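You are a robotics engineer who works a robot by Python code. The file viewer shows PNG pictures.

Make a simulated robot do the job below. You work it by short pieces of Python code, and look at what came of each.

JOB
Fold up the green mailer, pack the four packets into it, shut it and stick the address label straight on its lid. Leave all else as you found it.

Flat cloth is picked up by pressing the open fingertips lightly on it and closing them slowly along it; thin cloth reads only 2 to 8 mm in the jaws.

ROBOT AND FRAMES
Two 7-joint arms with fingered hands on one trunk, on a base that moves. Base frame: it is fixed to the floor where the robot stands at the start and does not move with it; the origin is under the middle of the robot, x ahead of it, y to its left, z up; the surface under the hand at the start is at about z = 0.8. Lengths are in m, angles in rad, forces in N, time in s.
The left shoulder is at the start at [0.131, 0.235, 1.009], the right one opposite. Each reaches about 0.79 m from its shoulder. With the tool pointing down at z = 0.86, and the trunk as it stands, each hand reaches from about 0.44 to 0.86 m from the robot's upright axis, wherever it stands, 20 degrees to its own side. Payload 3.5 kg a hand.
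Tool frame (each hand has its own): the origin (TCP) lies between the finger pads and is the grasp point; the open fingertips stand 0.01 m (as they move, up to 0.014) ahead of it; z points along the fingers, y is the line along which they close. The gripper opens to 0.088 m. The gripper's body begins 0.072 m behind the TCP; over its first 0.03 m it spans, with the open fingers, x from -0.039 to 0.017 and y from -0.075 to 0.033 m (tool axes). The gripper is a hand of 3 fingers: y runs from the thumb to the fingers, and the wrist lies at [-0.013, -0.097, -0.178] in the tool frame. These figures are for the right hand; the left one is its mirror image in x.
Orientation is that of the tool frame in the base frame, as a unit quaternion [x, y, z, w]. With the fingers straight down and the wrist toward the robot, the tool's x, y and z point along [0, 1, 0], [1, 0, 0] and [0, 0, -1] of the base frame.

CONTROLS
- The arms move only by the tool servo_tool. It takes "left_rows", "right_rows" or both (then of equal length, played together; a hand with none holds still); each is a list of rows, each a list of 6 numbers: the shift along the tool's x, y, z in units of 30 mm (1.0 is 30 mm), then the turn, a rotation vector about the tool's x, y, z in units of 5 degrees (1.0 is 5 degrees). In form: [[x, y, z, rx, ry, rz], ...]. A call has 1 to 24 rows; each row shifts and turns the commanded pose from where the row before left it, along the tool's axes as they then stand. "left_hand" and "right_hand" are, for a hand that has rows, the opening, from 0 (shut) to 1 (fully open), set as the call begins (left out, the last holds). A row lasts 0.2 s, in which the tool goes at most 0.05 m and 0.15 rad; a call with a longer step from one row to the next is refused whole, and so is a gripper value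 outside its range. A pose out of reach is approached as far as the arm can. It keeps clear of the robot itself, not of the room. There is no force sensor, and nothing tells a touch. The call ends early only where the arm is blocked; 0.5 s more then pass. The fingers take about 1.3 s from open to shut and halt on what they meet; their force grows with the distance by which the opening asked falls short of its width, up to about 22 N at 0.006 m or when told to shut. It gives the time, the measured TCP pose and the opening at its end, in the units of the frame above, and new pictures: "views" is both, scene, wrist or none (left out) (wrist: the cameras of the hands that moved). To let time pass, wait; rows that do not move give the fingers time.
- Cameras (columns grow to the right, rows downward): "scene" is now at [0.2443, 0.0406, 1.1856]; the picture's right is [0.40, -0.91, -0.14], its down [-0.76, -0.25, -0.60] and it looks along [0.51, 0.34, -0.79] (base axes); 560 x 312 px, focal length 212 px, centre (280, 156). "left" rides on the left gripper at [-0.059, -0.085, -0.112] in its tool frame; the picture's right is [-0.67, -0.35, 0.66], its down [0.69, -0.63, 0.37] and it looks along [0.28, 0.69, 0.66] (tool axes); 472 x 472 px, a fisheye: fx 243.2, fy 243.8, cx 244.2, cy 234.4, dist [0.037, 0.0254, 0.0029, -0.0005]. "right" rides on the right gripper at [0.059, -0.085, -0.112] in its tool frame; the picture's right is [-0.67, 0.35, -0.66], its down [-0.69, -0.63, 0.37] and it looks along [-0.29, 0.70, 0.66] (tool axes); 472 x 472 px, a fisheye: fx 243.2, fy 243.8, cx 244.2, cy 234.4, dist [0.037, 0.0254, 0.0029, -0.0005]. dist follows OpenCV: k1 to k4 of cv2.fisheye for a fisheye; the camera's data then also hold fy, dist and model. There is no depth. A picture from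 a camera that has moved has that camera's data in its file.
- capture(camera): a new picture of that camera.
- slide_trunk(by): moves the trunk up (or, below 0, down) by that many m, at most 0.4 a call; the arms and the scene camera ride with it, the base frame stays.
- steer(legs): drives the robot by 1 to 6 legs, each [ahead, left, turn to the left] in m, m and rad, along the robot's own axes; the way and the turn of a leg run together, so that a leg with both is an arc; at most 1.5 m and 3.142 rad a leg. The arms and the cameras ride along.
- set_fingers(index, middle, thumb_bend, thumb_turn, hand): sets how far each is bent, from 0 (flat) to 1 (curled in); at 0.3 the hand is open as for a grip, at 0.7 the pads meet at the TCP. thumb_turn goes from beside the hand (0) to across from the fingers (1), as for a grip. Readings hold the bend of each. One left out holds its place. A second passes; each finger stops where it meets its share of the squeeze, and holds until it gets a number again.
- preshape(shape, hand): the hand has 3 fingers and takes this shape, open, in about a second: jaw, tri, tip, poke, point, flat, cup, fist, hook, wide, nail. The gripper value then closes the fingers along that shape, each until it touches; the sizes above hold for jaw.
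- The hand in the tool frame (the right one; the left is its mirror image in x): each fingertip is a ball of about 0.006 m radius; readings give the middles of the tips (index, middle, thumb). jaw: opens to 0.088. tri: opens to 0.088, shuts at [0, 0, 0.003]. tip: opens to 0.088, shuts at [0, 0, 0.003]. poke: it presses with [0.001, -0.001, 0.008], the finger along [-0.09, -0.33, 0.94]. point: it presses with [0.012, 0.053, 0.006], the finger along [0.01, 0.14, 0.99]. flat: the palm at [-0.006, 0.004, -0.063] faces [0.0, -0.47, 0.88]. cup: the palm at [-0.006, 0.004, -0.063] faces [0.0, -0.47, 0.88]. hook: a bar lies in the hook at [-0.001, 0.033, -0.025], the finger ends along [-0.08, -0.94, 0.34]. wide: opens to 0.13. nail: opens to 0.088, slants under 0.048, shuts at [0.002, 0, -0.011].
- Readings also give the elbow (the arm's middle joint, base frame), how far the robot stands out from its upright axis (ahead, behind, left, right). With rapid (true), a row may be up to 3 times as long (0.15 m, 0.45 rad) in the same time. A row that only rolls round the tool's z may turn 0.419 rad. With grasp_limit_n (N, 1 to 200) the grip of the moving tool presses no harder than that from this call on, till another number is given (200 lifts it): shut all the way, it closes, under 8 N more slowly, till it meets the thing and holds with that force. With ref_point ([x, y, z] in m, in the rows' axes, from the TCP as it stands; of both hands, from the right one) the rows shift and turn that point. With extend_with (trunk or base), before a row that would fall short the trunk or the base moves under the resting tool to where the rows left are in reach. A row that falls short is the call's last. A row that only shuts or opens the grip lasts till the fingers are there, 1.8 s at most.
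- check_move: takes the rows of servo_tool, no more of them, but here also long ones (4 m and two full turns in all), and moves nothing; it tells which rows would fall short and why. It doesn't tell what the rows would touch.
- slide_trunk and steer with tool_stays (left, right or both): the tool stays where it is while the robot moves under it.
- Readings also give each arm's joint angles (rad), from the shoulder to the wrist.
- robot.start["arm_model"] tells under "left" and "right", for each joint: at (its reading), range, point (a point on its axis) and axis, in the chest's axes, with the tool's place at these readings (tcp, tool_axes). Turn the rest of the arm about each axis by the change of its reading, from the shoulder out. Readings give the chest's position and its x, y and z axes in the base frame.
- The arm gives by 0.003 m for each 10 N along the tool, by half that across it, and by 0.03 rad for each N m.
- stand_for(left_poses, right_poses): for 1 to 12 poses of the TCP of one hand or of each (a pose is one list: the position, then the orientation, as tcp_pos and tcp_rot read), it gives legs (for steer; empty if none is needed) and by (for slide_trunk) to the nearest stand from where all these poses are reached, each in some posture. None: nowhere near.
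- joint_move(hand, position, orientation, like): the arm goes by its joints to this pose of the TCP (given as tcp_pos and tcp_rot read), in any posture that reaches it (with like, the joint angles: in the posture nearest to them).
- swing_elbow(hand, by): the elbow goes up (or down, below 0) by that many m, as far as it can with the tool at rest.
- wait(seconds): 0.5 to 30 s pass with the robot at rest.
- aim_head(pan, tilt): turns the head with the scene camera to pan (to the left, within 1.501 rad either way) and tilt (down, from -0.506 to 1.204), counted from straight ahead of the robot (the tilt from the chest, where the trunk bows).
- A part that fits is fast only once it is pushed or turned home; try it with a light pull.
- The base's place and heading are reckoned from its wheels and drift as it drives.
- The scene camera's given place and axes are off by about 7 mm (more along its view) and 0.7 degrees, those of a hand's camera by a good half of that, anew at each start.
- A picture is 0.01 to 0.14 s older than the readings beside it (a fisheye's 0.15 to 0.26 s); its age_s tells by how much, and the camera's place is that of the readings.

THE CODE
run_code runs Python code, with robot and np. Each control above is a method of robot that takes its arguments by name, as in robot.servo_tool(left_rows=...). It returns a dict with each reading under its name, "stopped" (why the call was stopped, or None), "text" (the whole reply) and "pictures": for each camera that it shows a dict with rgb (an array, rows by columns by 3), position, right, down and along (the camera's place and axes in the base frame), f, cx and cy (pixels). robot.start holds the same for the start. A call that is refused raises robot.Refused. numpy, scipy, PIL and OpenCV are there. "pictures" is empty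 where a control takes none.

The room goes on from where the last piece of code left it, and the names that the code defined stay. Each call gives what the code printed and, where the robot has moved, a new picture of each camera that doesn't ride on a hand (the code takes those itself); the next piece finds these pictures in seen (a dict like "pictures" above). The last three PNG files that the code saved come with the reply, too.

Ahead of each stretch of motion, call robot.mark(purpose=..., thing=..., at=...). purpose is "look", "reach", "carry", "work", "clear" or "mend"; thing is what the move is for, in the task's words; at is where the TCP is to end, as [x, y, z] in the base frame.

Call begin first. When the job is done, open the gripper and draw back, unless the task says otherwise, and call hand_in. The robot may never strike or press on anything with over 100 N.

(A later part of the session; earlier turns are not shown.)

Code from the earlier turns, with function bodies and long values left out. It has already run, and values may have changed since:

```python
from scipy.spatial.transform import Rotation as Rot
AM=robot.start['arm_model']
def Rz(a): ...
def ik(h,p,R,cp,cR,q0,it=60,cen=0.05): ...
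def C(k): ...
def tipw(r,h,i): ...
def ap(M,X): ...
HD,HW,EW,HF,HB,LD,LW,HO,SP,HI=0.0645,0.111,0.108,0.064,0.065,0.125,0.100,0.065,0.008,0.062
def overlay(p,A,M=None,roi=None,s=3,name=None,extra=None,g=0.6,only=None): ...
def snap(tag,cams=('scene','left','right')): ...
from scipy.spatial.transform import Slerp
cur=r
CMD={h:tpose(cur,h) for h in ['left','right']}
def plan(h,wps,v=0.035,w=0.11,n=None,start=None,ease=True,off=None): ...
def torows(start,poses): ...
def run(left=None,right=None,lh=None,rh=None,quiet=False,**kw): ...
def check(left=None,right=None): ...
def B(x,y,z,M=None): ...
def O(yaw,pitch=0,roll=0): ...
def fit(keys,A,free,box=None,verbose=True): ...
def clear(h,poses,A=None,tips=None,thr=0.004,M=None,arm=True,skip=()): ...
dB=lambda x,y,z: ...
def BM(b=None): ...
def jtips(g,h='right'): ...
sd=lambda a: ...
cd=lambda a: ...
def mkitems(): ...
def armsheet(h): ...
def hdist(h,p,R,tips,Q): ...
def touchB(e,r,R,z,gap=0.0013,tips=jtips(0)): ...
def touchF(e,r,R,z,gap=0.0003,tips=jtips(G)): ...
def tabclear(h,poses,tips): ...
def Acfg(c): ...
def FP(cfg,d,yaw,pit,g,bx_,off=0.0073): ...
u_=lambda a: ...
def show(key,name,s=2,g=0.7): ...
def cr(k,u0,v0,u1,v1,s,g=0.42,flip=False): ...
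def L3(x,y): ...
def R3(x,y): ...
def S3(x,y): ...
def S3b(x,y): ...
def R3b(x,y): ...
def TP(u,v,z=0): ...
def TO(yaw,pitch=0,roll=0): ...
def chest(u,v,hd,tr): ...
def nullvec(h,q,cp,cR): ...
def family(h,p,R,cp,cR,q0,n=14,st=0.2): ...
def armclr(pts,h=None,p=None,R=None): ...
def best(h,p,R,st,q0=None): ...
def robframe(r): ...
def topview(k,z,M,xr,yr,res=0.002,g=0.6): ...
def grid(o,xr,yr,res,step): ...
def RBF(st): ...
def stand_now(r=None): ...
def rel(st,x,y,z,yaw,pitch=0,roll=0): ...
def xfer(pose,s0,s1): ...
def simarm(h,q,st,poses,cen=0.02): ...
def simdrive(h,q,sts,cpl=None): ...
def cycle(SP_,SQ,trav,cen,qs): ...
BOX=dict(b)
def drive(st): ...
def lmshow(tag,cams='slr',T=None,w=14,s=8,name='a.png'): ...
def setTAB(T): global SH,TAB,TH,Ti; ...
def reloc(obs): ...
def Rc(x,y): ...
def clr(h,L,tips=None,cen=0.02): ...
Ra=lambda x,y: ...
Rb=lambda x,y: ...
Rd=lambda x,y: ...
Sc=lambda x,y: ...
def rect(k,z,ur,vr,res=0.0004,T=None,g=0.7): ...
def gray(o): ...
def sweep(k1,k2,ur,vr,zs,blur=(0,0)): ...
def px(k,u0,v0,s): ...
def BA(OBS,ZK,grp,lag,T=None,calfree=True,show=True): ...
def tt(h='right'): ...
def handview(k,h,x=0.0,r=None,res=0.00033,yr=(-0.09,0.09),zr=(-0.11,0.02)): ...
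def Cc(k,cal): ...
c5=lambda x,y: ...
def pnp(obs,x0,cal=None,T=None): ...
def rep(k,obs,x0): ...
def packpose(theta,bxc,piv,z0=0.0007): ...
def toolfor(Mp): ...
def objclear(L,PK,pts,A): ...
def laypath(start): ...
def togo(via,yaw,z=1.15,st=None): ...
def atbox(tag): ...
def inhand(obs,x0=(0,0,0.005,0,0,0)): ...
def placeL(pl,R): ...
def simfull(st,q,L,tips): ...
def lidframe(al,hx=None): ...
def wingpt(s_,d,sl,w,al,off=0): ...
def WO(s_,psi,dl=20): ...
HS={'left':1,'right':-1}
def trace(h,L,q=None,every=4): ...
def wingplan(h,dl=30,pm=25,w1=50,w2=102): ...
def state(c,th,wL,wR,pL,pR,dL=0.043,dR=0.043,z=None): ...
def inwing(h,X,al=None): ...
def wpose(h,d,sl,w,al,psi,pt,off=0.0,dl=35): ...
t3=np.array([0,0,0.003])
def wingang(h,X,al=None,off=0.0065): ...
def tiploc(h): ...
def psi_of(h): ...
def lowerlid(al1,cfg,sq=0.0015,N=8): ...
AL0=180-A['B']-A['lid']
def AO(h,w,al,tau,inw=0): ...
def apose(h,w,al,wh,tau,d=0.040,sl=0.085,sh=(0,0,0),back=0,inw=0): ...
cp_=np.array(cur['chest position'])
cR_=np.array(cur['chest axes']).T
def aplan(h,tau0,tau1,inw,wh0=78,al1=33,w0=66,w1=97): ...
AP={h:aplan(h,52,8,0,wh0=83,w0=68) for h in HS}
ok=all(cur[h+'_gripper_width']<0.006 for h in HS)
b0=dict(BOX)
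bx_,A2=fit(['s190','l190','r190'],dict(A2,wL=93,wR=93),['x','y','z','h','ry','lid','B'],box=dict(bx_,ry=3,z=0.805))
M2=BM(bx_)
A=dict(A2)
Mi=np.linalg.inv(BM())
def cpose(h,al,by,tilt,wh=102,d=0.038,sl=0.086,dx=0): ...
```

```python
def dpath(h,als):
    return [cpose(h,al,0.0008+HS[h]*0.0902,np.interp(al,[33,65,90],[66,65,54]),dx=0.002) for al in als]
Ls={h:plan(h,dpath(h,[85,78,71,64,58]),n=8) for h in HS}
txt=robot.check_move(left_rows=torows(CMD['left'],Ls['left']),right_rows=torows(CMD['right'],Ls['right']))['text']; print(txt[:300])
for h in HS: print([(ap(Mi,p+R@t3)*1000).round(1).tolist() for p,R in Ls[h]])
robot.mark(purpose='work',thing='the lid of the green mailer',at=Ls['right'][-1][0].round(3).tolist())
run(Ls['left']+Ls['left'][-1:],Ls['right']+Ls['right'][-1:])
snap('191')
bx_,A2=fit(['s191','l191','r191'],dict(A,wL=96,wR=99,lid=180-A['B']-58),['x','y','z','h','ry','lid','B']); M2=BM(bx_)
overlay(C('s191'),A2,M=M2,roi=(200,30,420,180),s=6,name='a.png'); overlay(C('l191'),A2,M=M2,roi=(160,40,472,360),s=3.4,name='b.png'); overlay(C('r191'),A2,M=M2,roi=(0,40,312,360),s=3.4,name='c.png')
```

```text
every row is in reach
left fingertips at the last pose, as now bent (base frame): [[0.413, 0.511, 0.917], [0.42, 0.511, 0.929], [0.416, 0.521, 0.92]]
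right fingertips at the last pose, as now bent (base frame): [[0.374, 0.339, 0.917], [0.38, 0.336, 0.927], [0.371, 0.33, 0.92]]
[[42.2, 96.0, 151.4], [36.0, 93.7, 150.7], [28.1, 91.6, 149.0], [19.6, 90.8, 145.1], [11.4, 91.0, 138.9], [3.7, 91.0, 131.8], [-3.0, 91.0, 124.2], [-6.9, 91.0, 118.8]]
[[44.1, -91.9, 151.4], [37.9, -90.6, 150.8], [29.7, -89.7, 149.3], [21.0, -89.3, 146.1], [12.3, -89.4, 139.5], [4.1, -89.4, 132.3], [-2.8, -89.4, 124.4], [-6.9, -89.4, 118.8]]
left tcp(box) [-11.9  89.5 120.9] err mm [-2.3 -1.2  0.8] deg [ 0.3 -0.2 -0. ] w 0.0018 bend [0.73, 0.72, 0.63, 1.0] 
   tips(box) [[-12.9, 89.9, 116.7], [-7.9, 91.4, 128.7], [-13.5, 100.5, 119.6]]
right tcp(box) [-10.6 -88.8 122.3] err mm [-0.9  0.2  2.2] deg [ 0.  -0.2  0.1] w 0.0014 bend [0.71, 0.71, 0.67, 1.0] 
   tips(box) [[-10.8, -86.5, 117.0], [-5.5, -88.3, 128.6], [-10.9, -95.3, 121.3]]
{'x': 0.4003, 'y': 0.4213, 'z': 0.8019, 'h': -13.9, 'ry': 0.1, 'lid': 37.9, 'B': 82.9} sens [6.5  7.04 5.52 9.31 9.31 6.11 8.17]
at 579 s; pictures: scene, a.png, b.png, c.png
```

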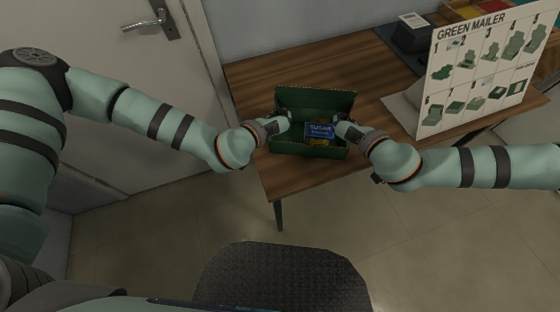

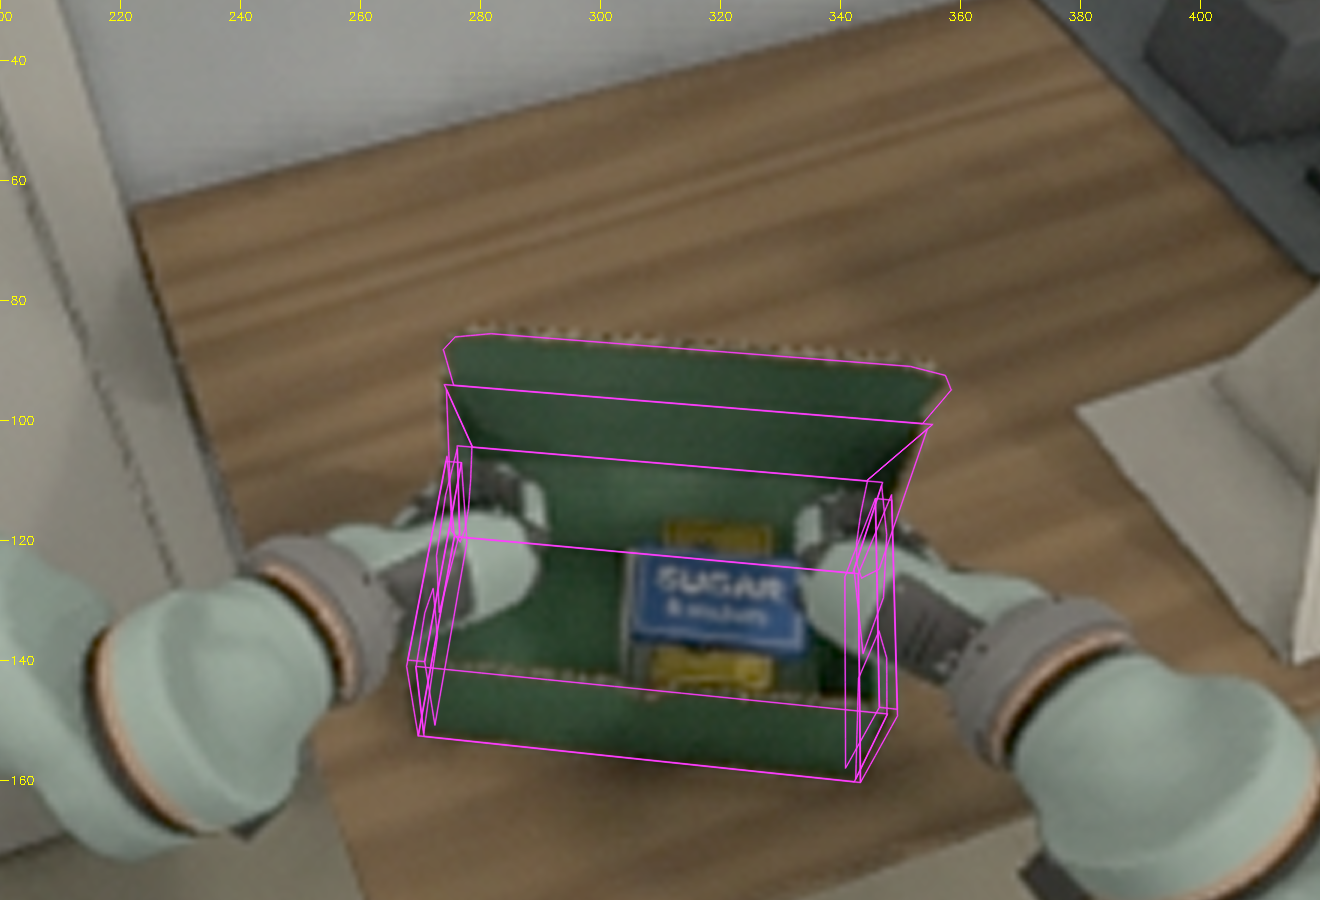

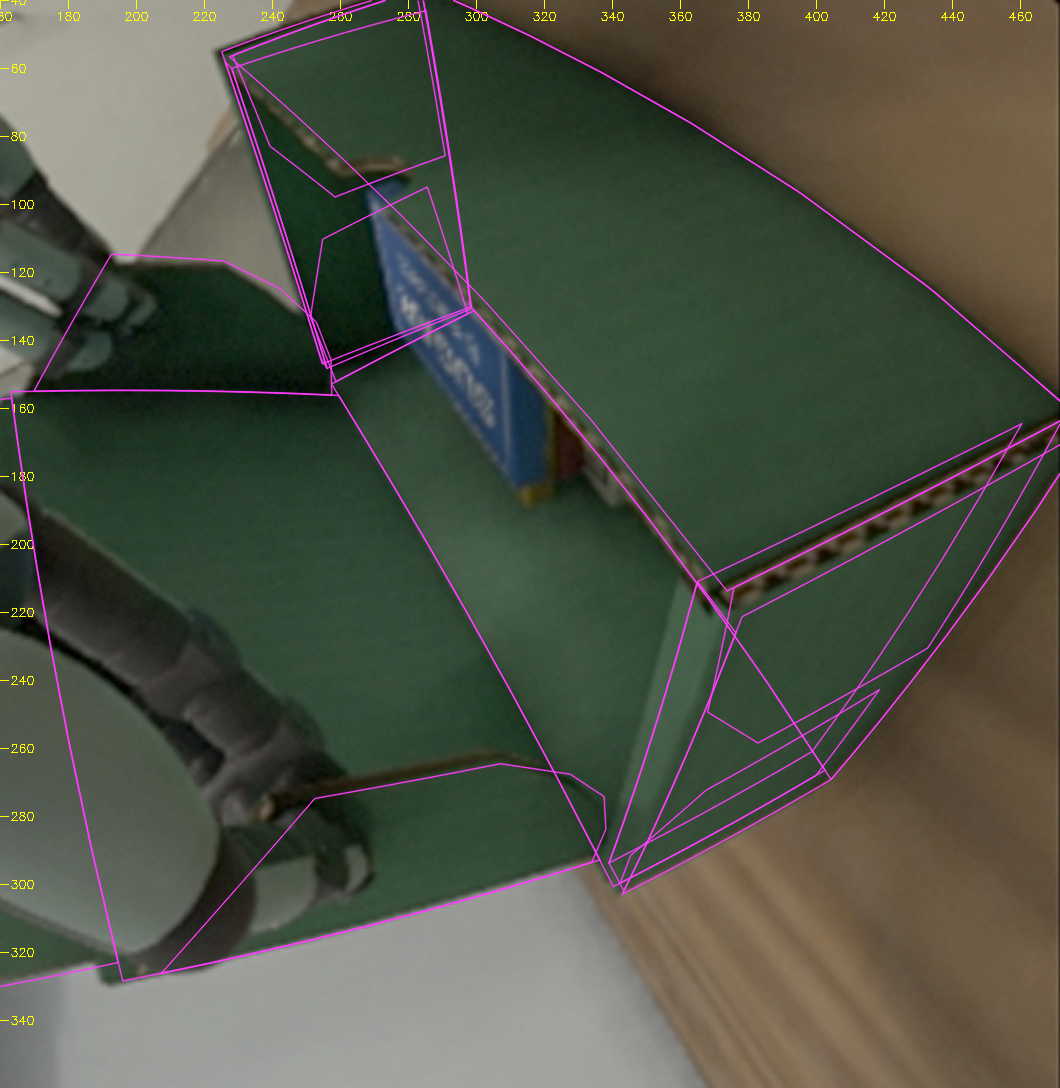

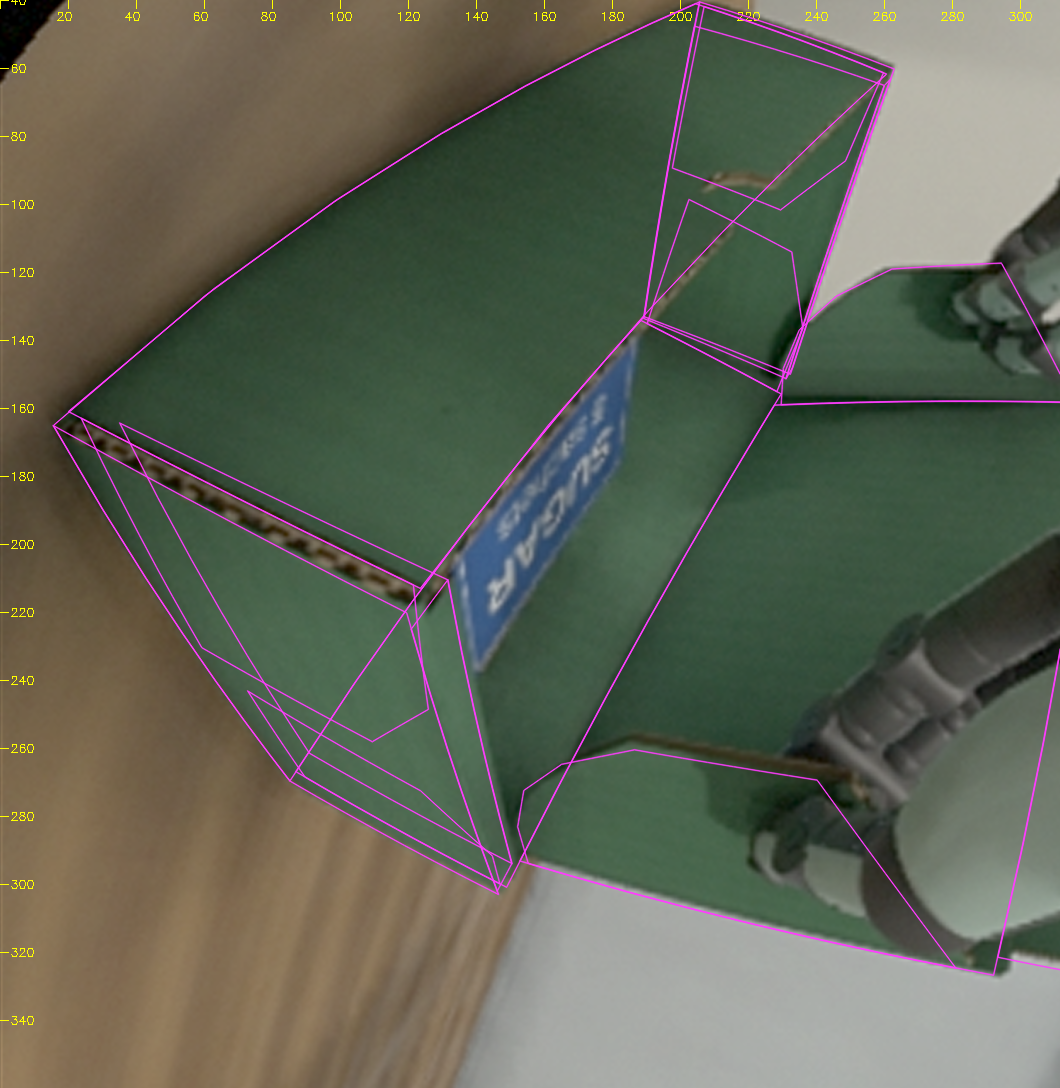

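```python
Ls={h:plan(h,dpath(h,[52,45,38,31]),n=6) for h in HS}
txt=robot.check_move(left_rows=torows(CMD['left'],Ls['left']),right_rows=torows(CMD['right'],Ls['right']))['text']; print(txt[:100])
robot.mark(purpose='work',thing='the lid of the green mailer',at=Ls['right'][-1][0].round(3).tolist())
run(Ls['left']+Ls['left'][-1:],Ls['right']+Ls['right'][-1:])
print(cur['left_joint angles'],cur['right_joint angles'])
snap('192')
bx_,A2=fit(['s192','l192','r192'],dict(A2,wL=97,wR=100,lid=180-A2['B']-32),['x','y','h','lid','B','flap'],box=dict(bx_,z=0.802,ry=0)); M2=BM(bx_)
overlay(C('s192'),A2,M=M2,roi=(200,50,420,200),s=6,name='a.png'); overlay(C('l192'),A2,M=M2,roi=(100,40,472,400),s=3,name='b.png'); overlay(C('r192'),A2,M=M2,roi=(0,40,372,400),s=3,name='c.png')
```

```text
every row is in reach
left fingertips at the last pose, as now bent (base frame): [[0.398, 0.514, 0.
left tcp(box) [-26.6  89.3  79.3] err mm [-1.4 -1.6  0.4] deg [ 0.4  0.1 -0.2] w 0.001 bend [0.73, 0.72, 0.64, 1.0] 
   tips(box) [[-27.7, 90.4, 75.9], [-21.5, 91.6, 89.0], [-25.2, 101.1, 77.5]]
right tcp(box) [-25.4 -90.1  80.3] err mm [-0.2 -0.8  1.4] deg [-0.1 -0.5  0.2] w 0.0011 bend [0.72, 0.71, 0.67, 1.0] 
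   tips(box) [[-25.6, -87.8, 75.0], [-20.5, -89.7, 86.7], [-24.1, -98.6, 78.1]]
[1.332, 0.838, -1.883, 2.054, -0.314, -1.185, 1.26] [1.042, 1.098, -1.621, 2.128, -0.524, -0.941, 1.103]
{'x': 0.4031, 'y': 0.421, 'h': -14.0, 'lid': 61.4, 'B': 84.4, 'flap': -4.1} sens [5.17 5.59 6.79 4.44 6.62 1.17]
at 581 s; pictures: scene, a.png, b.png, c.png
```

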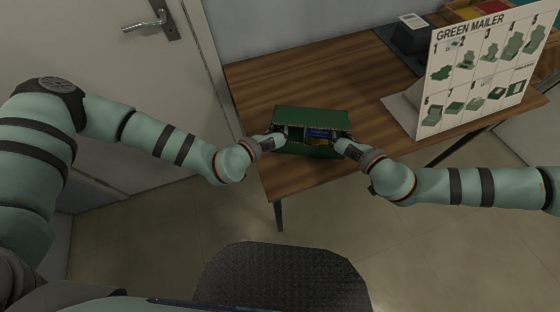

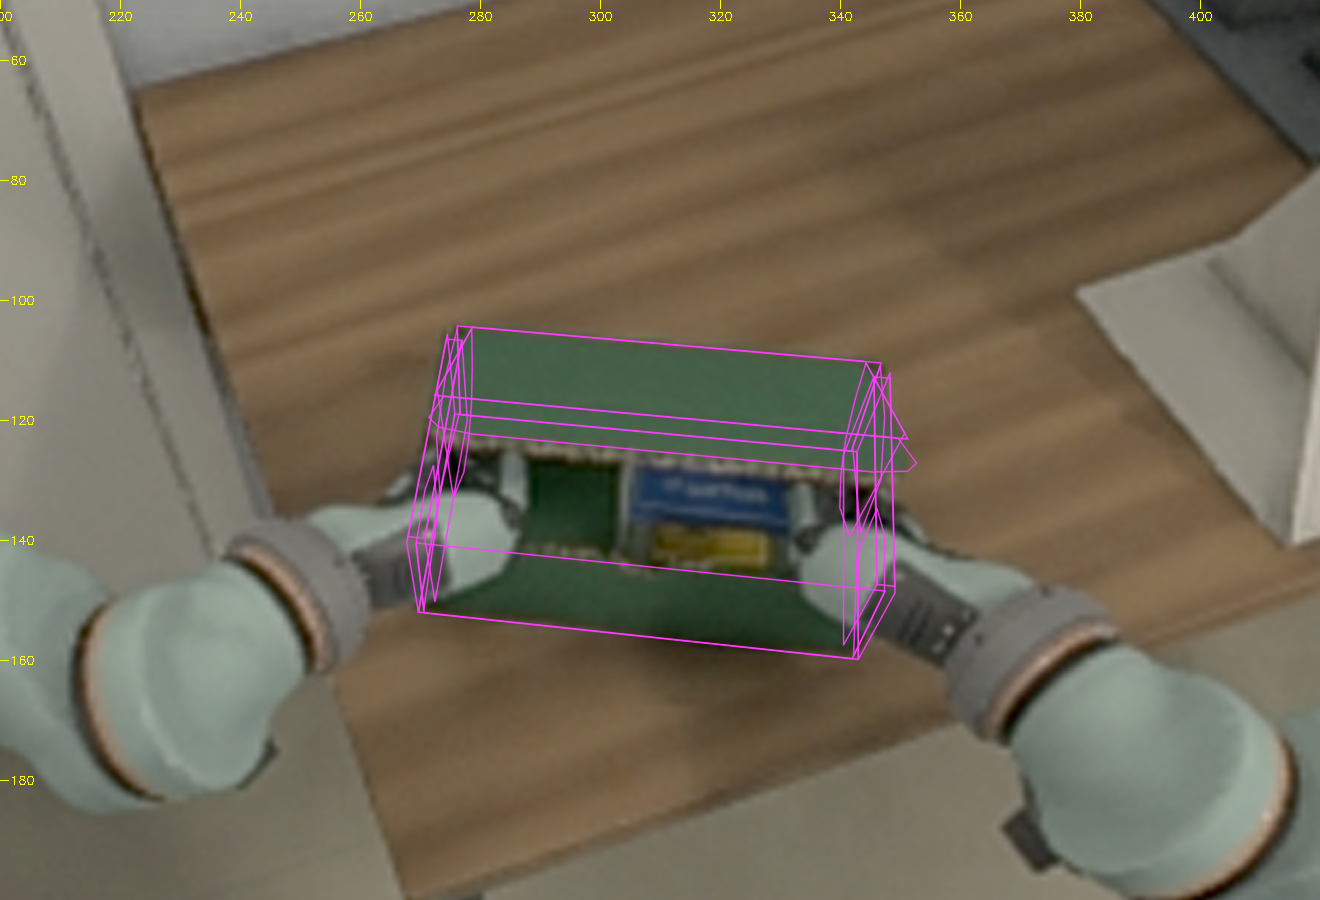

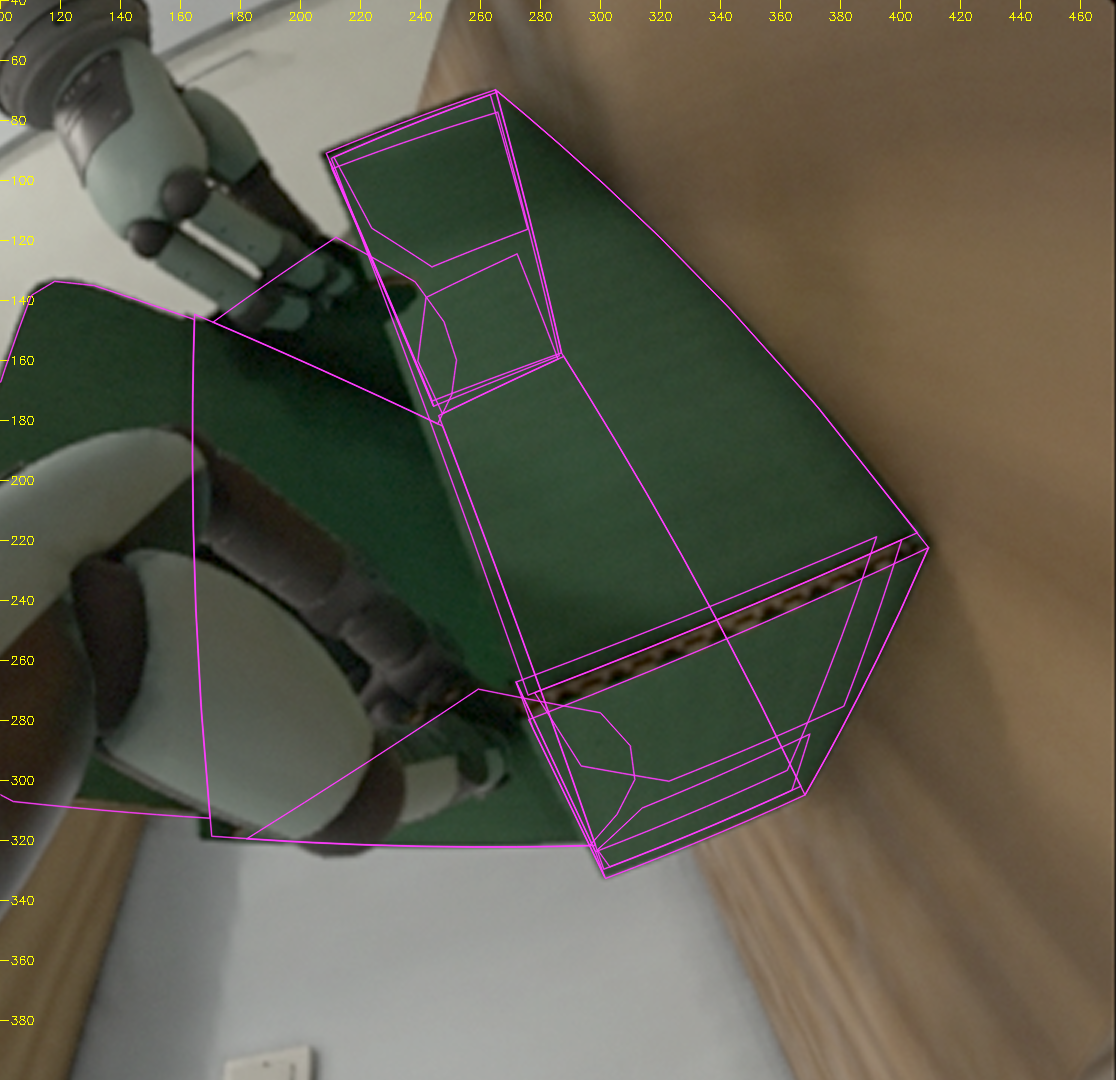

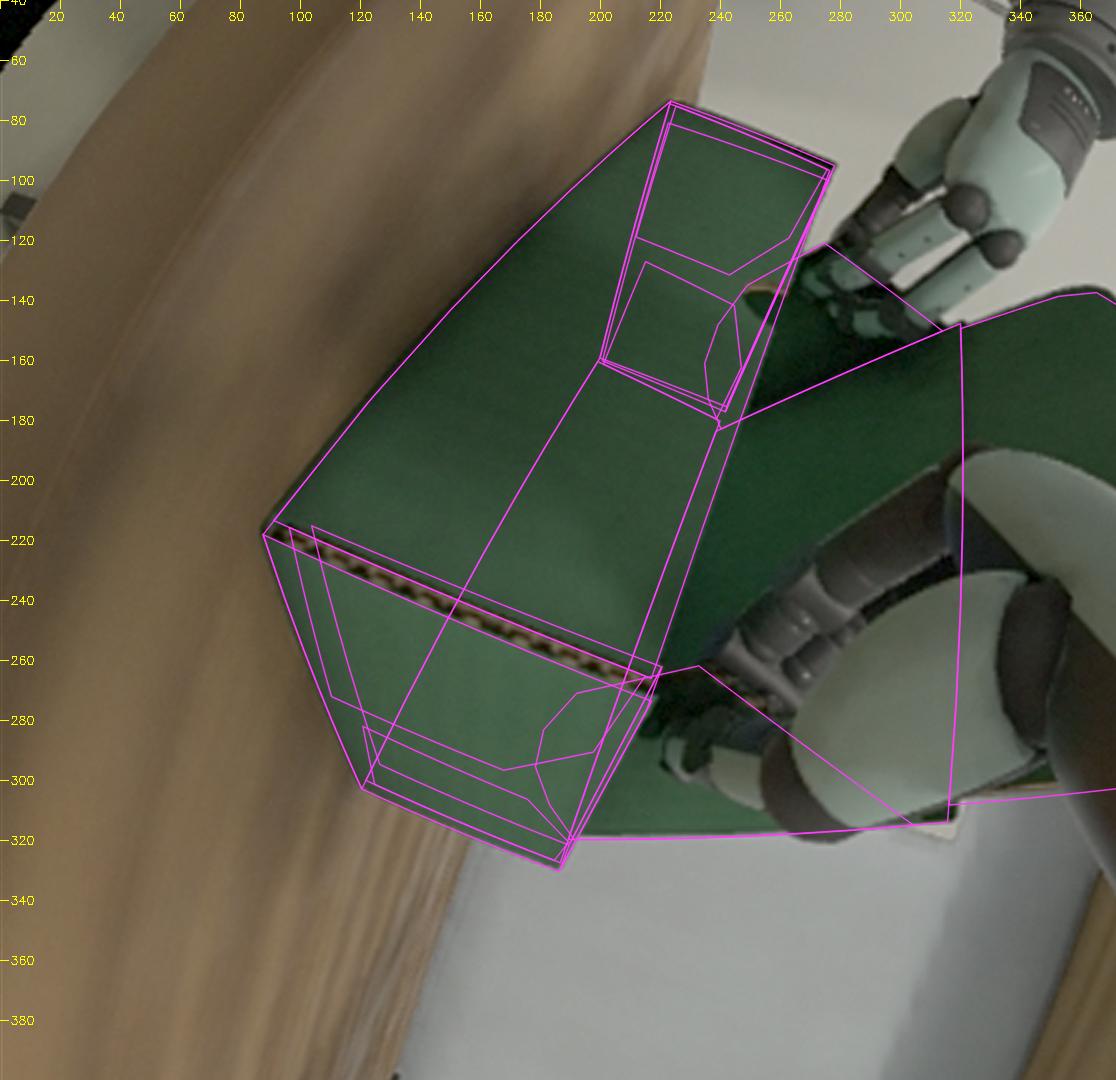

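```python
BOX.update(bx_); A=dict(A2); AL=180-A['B']-A['lid']; print(BOX,AL); Mi=np.linalg.inv(BM())
def Rb(y,z):
    y=np.array(y,float); y/=np.linalg.norm(y); z=np.array(z,float); z-=y*(y@z); z/=np.linalg.norm(z); return Rz(BOX['h'])@np.array([np.cross(y,z),y,z]).T
def BO(gam,dl): return Rb((cd(gam),0,-sd(gam)),(-sd(dl)*sd(gam),-cd(dl),-sd(dl)*cd(gam)))
def FO(e,side): return Rb((sd(e),0,cd(e)),(cd(e)*cd(side),sd(side),-sd(e)*cd(side)))
def backpose(gam,dl,g,by=0.02,z=0.054,gap=0.0):
    R=BO(gam,dl); tp=np.array(jtips(g,'left'))
    x=HD+z*cd(A['B'])/sd(A['B'])+0.0013+0.006+gap
    p=B(x,by,z)-R@tp[1]; return p,R
def lidgap(X,al=None):
    H,el,ni=lidframe(AL if al is None else al); q=ap(Mi,X)-H; return round(q@el,4),round(-(q@ni),4)
for gam,dl,g in [(45,35,0.55),(48,30,0.5),(42,30,0.6),(45,40,0.55)]:
    p,R=backpose(gam,dl,g); tp=np.array(jtips(g,'left'))
    print(gam,dl,g,[(ap(Mi,p+R@t)*1000).round(0).tolist() for t in tp],'thumb',lidgap(p+R@tp[2]))
    fam=family('left',p,R,cp_,cR_,np.array([1.8,0.9,-1.9,1.2,0.5,1.0,1.5]))
    print('  ',len(fam),[(q.round(1).tolist(),round(m,2)) for q,m,pts in fam[::6]])
    clear('left',[(p,R)],A,tips=tp,thr=0.008,arm=False)
```

```text
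{'x': 0.40306899974434446, 'y': 0.42100379618351963, 'z': 0.802, 'h': -14.030896142805267, 'rx': 0, 'ry': 0} 34.15909360912179
45 35 0.55 [[85.0, 12.0, 62.0], [77.0, 20.0, 54.0], [40.0, 16.0, 103.0]] thumb (np.float64(0.0464), np.float64(0.0128))
   0 []
left n 1 joint margin 9.00 ikerr 0.0000 {'B/tip0': (np.float64(7.9), 0), 'B/tip1': (np.float64(1.1), 0), 'lid/tip0': (np.float64(7.9), 0), 'lid/tip1': (np.float64(6.2), 0), 'lid/tip2': (np.float64(7.1), 0)}
48 30 0.5 [[86.0, 13.0, 62.0], [77.0, 20.0, 54.0], [45.0, 16.0, 102.0]] thumb (np.float64(0.041), np.float64(0.0152))
   0 []
left n 1 joint margin 9.00 ikerr 0.0000 {'B/tip1': (np.float64(1.1), 0), 'lid/tip1': (np.float64(6.2), 0)}
42 30 0.6 [[85.0, 13.0, 63.0], [77.0, 20.0, 54.0], [34.0, 16.0, 104.0]] thumb (np.float64(0.0515), np.float64(0.0107))
   1 [([1.8, 0.4, -2.5, 1.1, 0.6, 0.7, 3.0], np.float64(0.02))]
left n 1 joint margin 9.00 ikerr 0.0000 {'B/tip0': (np.float64(7.8), 0), 'B/tip1': (np.float64(1.1), 0), 'lid/tip0': (np.float64(7.8), 0), 'lid/tip1': (np.float64(6.2), 0), 'lid/tip2': (np.float64(5.0), 0)}
45 40 0.55 [[84.0, 11.0, 62.0], [77.0, 20.0, 54.0], [39.0, 15.0, 102.0]] thumb (np.float64(0.0464), np.float64(0.0124))
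   0 []
left n 1 joint margin 9.00 ikerr 0.0000 {'B/tip0': (np.float64(7.5), 0), 'B/tip1': (np.float64(1.1), 0), 'lid/tip0': (np.float64(7.5), 0), 'lid/tip1': (np.float64(6.2), 0), 'lid/tip2': (np.float64(6.7), 0)}
at 581 s; pictures: none, as the robot has not moved
```

```python
rng=np.random.default_rng(0)
def bestik(h,p,R,n=10,cp=None,cR=None):
    rg=np.array(AM[h]['range']); out=[]
    for i in range(n):
        q0=np.array([1.3,0.9,-1.5,1.4,rng.uniform(-2.5,2.5),rng.choice([-1,1]),rng.uniform(-2.5,2.5)])+np.r_[rng.normal(0,0.4,4),0,0,0]
        q,e,m,pts=ik(h,p,R,cp_ if cp is None else cp,cR_ if cR is None else cR,np.clip(q0,rg[:,0]+.05,rg[:,1]-.05),it=40,cen=0.05)
        if e<0.002: out.append((round(m,2),q.round(1).tolist()))
    out.sort(key=lambda x:-x[0]); res=[]
    for m,q in out:
        if all(np.abs(np.array(q)-np.array(q2)).max()>1.2 for m2,q2 in res): res.append((m,q))
    return res
for gam,dl,g in [(45,35,0.55),(45,55,0.55),(35,55,0.6),(45,75,0.55),(35,75,0.6)]:
    p,R=backpose(gam,dl,g,by=0.03); print(gam,dl,bestik('left',p,R))
for yaw,pit,roll in [(-90,20,0),(-90,20,10),(-90,35,10),(-100,20,0),(-70,20,0),(-90,45,10)]:
    R=O(yaw,pit,roll); p=B(0.082,0.03,0.055); print(yaw,pit,roll,(Mi[:3,:3]@R[:,2]).round(2),bestik('left',p,R))
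```

```text
45 35 [(np.float64(0.85), [1.2, 0.4, -0.9, 1.0, 2.0, -1.2, 1.4]), (np.float64(0.62), [1.3, 0.5, -1.2, 1.0, -1.5, 1.1, -2.4]), (np.float64(0.14), [1.8, 0.4, -2.4, 1.0, -2.5, -0.8, 0.5])]
45 55 [(np.float64(0.6), [1.3, 0.3, -0.8, 0.6, 1.9, -1.6, 1.3]), (np.float64(0.29), [1.5, 0.3, -1.4, 0.6, -1.4, 1.3, -2.7]), (np.float64(0.07), [1.8, 0.2, -2.5, 0.6, -2.7, -1.1, 0.8])]
35 55 [(np.float64(0.88), [1.4, 0.5, -1.2, 1.0, 2.0, -1.2, 1.3]), (np.float64(0.57), [1.4, 0.5, -1.4, 1.0, -1.6, 1.1, -2.4])]
45 75 []
35 75 [(np.float64(0.69), [1.5, 0.3, -1.2, 0.8, 2.0, -1.5, 1.3]), (np.float64(0.31), [1.6, 0.3, -1.7, 0.8, -1.5, 1.3, -2.7])]
-90 20 0 [ 0.   -0.34 -0.94] [(np.float64(0.33), [1.4, 0.3, -1.7, 0.4, -0.5, 1.3, 1.0]), (np.float64(0.33), [1.5, 0.2, -2.2, 0.4, -2.4, -1.3, -1.5]), (np.float64(0.33), [1.3, 0.1, -0.4, 0.4, 2.0, -1.5, -1.1])]
-90 20 10 [ 0.16 -0.34 -0.93] [(np.float64(0.74), [1.5, 0.4, -1.7, 0.8, -0.3, 0.9, 1.0]), (np.float64(0.64), [1.1, 0.2, -0.5, 0.8, 2.0, -1.4, -1.1])]
-90 35 10 [ 0.14 -0.57 -0.81] [(np.float64(0.42), [1.4, 0.3, -1.7, 0.5, -0.2, 1.3, 0.7]), (np.float64(0.41), [1.1, 0.1, -0.0, 0.4, 2.0, -1.6, -1.4])]
-100 20 0 [-0.06 -0.34 -0.94] []
-70 20 0 [ 0.12 -0.32 -0.94] [(np.float64(0.96), [1.4, 0.6, -1.6, 1.0, -0.5, 0.5, 1.6]), (np.float64(0.84), [1.1, 0.4, -0.9, 1.0, 2.0, -0.9, -0.7]), (np.float64(0.37), [1.7, 0.5, -2.2, 1.0, -2.3, -0.6, -1.9])]
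-90 45 10 [ 0.12 -0.71 -0.7 ] []
at 581 s; pictures: none, as the robot has not moved
```

```python
def flappt(t,phi,al,off=0,by=0):
    H,el,ni=lidframe(al); f=el*cd(phi)+ni*sd(phi); no=el*sd(phi)-ni*cd(phi); q=H+el*LD+f*t+no*off; q[1]=by; return q
def leftpath(by=0.015,gam=43,dl=35,g=0.56):
    p0,R0_=CMD['left']; pT,RT=backpose(gam,dl,g,by=by)
    sl=Slerp([0,1],Rot.from_matrix([R0_,RT]))
    w=[(p0-R0_[:,2]*0.036+dB(0,0.004,0.004),R0_),(B(-0.07,0.15,0.108),sl([0.06]).as_matrix()[0]),(B(-0.03,0.185,0.135),sl([0.35]).as_matrix()[0]),(B(0.05,0.14,0.135),sl([0.75]).as_matrix()[0]),(pT+dB(0.022,0.015,0.018),RT)]
    return w,(pT,RT)
w,tgt=leftpath(); L=plan('left',w,v=0.028,w=0.14); print(len(L),np.degrees(Rot.from_matrix(CMD['left'][1].T@tgt[1]).magnitude()))
trace('left',L,every=3); clear('left',L[2:],A,tips=jtips(0.45,'left'),thr=0.012); check(left=L+[tgt])
for e,side in [(20,20),(20,40),(0,20),(0,40),(-10,40)]:
    for phi in (0,75):
        R=FO(e,side); p=B(*flappt(0.05,phi,34,0,0.01))-R@t3; print(e,side,phi,'wrist',ap(Mi,p+R@np.array([-0.013,-0.097,-0.178])).round(2),bestik('right',p,R,n=6))
```

```text
24 160.33686274551062
    ([1.3, 0.9, -1.8, 2.1, -0.3, -1.2, 1.2], np.float64(0.0), [-0.21, 0.42, 0.31])
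    ([1.2, 1.1, -1.7, 2.3, -0.3, -1.1, 1.2], np.float64(0.0), [-0.26, 0.48, 0.32])
    ([1.2, 1.2, -1.6, 2.3, 0.1, -1.0, 1.2], np.float64(0.0), [-0.28, 0.5, 0.35])
    ([1.3, 1.3, -1.5, 2.2, 0.6, -0.9, 1.3], np.float64(0.0), [-0.27, 0.5, 0.37])
    ([1.4, 1.2, -1.5, 2.0, 1.0, -0.8, 1.2], np.float64(0.0), [-0.25, 0.48, 0.38])
    ([1.5, 1.1, -1.5, 1.7, 1.6, -0.8, 1.1], np.float64(0.0), [-0.22, 0.45, 0.38])
    ([1.4, 0.9, -1.4, 1.4, 2.0, -0.9, 1.1], np.float64(0.0), [-0.2, 0.42, 0.35])
    ([1.3, 0.6, -1.2, 1.1, 2.2, -1.1, 1.3], np.float64(0.0), [-0.18, 0.35, 0.3])
    ([1.3, 0.5, -1.1, 0.9, 2.2, -1.2, 1.3], np.float64(0.0), [-0.18, 0.31, 0.28])
left n 22 joint margin 0.17 ikerr 0.0000 {}
left every row is in reach
left fingertips at the last pose, as now bent (base frame): [[0.464, 0.414, 0.886], [0.459, 0.424, 0.876], [0.455, 0.418, 0.889]]
20 20 0 wrist [-0.26 -0.06  0.13] [(np.float64(0.39), [0.5, 0.6, -1.1, 2.1, -1.0, -1.2, 2.0]), (np.float64(0.12), [1.5, 0.5, -2.1, 2.1, 0.4, -2.7, -2.8])]
20 20 75 wrist [-0.26 -0.06  0.07] [(np.float64(0.59), [0.4, 0.5, -1.1, 1.9, -1.2, -1.2, 2.2]), (np.float64(0.59), [0.7, 0.6, -1.4, 1.9, 1.3, 1.6, -1.6]), (np.float64(0.22), [-0.2, -0.2, -0.4, 1.9, -0.3, 0.3, 0.1])]
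20 40 0 wrist [-0.23 -0.12  0.12] [(np.float64(0.45), [-0.0, 0.1, -0.4, 2.1, -0.9, 0.1, 1.2]), (np.float64(0.42), [0.7, 0.8, -1.3, 2.1, 1.4, 1.2, -1.2]), (np.float64(0.14), [1.5, 0.6, -2.3, 2.1, -0.2, -2.3, -2.9])]
20 40 75 wrist [-0.23 -0.12  0.06] [(np.float64(0.64), [0.3, 0.6, -1.0, 1.9, 1.1, 0.8, -0.8]), (np.float64(0.51), [-0.0, 0.1, -0.4, 1.9, -0.5, 0.4, 0.6]), (np.float64(0.3), [0.4, 0.6, -1.0, 1.9, -1.6, -0.8, 2.7])]
0 20 0 wrist [-0.24 -0.06  0.07] [(np.float64(0.64), [0.6, 0.6, -1.3, 1.9, 1.0, 1.5, -1.6]), (np.float64(0.6), [0.4, 0.5, -1.0, 1.9, -1.6, -1.2, 2.4]), (np.float64(0.03), [1.3, 0.5, -2.1, 1.9, 0.0, -2.8, -3.0])]
0 20 75 wrist [-0.24 -0.06  0.01] [(np.float64(0.88), [0.5, 0.5, -1.3, 1.6, 0.8, 1.5, -1.4]), (np.float64(0.37), [0.5, 0.5, -1.2, 1.6, -1.4, -1.5, 2.6])]
0 40 0 wrist [-0.2  -0.12  0.07] [(np.float64(0.66), [0.5, 0.7, -1.1, 1.9, 0.9, 1.1, -1.0]), (np.float64(0.51), [0.0, 0.1, -0.4, 1.8, -0.5, 0.7, 0.3]), (np.float64(0.2), [0.6, 0.7, -1.3, 1.9, -1.5, -1.3, 2.8]), (np.float64(0.09), [1.4, 0.6, -2.2, 1.8, -0.4, -2.4, -2.9])]
0 40 75 wrist [-0.2  -0.12  0.01] [(np.float64(0.89), [0.6, 0.6, -1.4, 1.6, 0.8, 1.4, -1.0]), (np.float64(0.5), [0.0, 0.1, -0.4, 1.6, -0.5, 0.9, 0.1]), (np.float64(0.02), [0.6, 0.6, -1.4, 1.6, -1.6, -1.4, 3.0])]
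-10 40 0 wrist [-0.19 -0.12  0.05] [(np.float64(0.8), [0.3, 0.5, -0.8, 1.7, 0.3, 1.0, -0.6]), (np.float64(0.1), [0.7, 0.7, -1.3, 1.7, -1.6, -1.4, 2.9]), (np.float64(0.09), [1.4, 0.6, -2.2, 1.7, -0.4, -2.5, -2.9])]
-10 40 75 wrist [-0.18 -0.12 -0.02] [(np.float64(0.97), [0.6, 0.6, -1.2, 1.5, 0.5, 1.5, -0.9]), (np.float64(0.09), [1.2, 0.5, -2.1, 1.5, -0.6, -2.4, -2.9]), (np.float64(0.05), [0.3, 0.4, -0.8, 1.5, -2.4, -1.2, -3.0])]
at 581 s; pictures: scene
```

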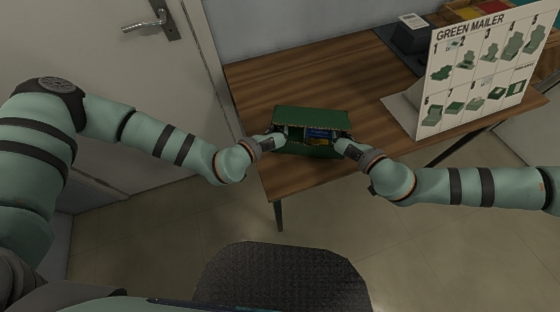

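```python
w,tgt=leftpath(); L=plan('left',w,v=0.028,w=0.14,n=21)
p0,R0_=CMD['right']; H,el,ni=lidframe(AL); Rr=Rot.from_rotvec(Rz(BOX['h'])@el*np.radians(8)).as_matrix()@R0_
pr=p0+R0_@t3-Rr@t3+dB(0,-0.004,0)
print('right y',(Mi[:3,:3]@R0_[:,1]).round(2),(Mi[:3,:3]@Rr[:,1]).round(2),len(L))
robot.mark(purpose='reach',thing='the back wall of the green mailer',at=tgt[0].round(3).tolist())
run([CMD['left']]*2+L,plan('right',[(pr,Rr)],n=2),lh=0.4)
print(cur['left_joint angles'])
robot.wait(seconds=0.5)
snap('193')
bx_,A2=fit(['s193','l193','r193'],dict(A,wL=89,wR=92),['x','y','h','lid','B','flap']); M2=BM(bx_)
overlay(C('s193'),A2,M=M2,roi=(200,50,420,200),s=6,name='a.png'); overlay(C('l193'),A2,M=M2,roi=(100,40,472,472),s=2.6,name='b.png'); overlay(C('r193'),A2,M=M2,roi=(0,40,372,400),s=3,name='c.png')
```

```text
right y [0.09 0.98 0.18] [0.02 1.   0.06] 23
left tcp(box) [82.7 25.8 98.4] err mm [-0.1 -1.5 -1.1] deg [ 0.6 -0.1 -0.2] w 0.0355 bend [0.54, 0.54, 0.52, 1.0] 
   tips(box) [[102.8, 20.8, 83.4], [93.4, 29.3, 76.2], [64.6, 24.2, 113.5]]
right tcp(box) [-23.4 -96.5  79.1] err mm [-0.1 -3.1  0.2] deg [ 0.4 -0.1  0.1] w 0.0003 bend [0.72, 0.71, 0.68, 1.0] 
   tips(box) [[-23.5, -92.9, 74.8], [-16.0, -93.6, 85.6], [-21.6, -103.6, 77.3]]
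[1.426, 0.536, -1.428, 0.934, 2.447, -0.955, 1.211]
{'x': 0.3997, 'y': 0.4213, 'h': -11.1, 'lid': 60.3, 'B': 86.9, 'flap': -7.6} sens [4.05 5.97 6.68 4.49 6.1  0.64]
at 587 s; pictures: scene, a.png, b.png, c.png
```

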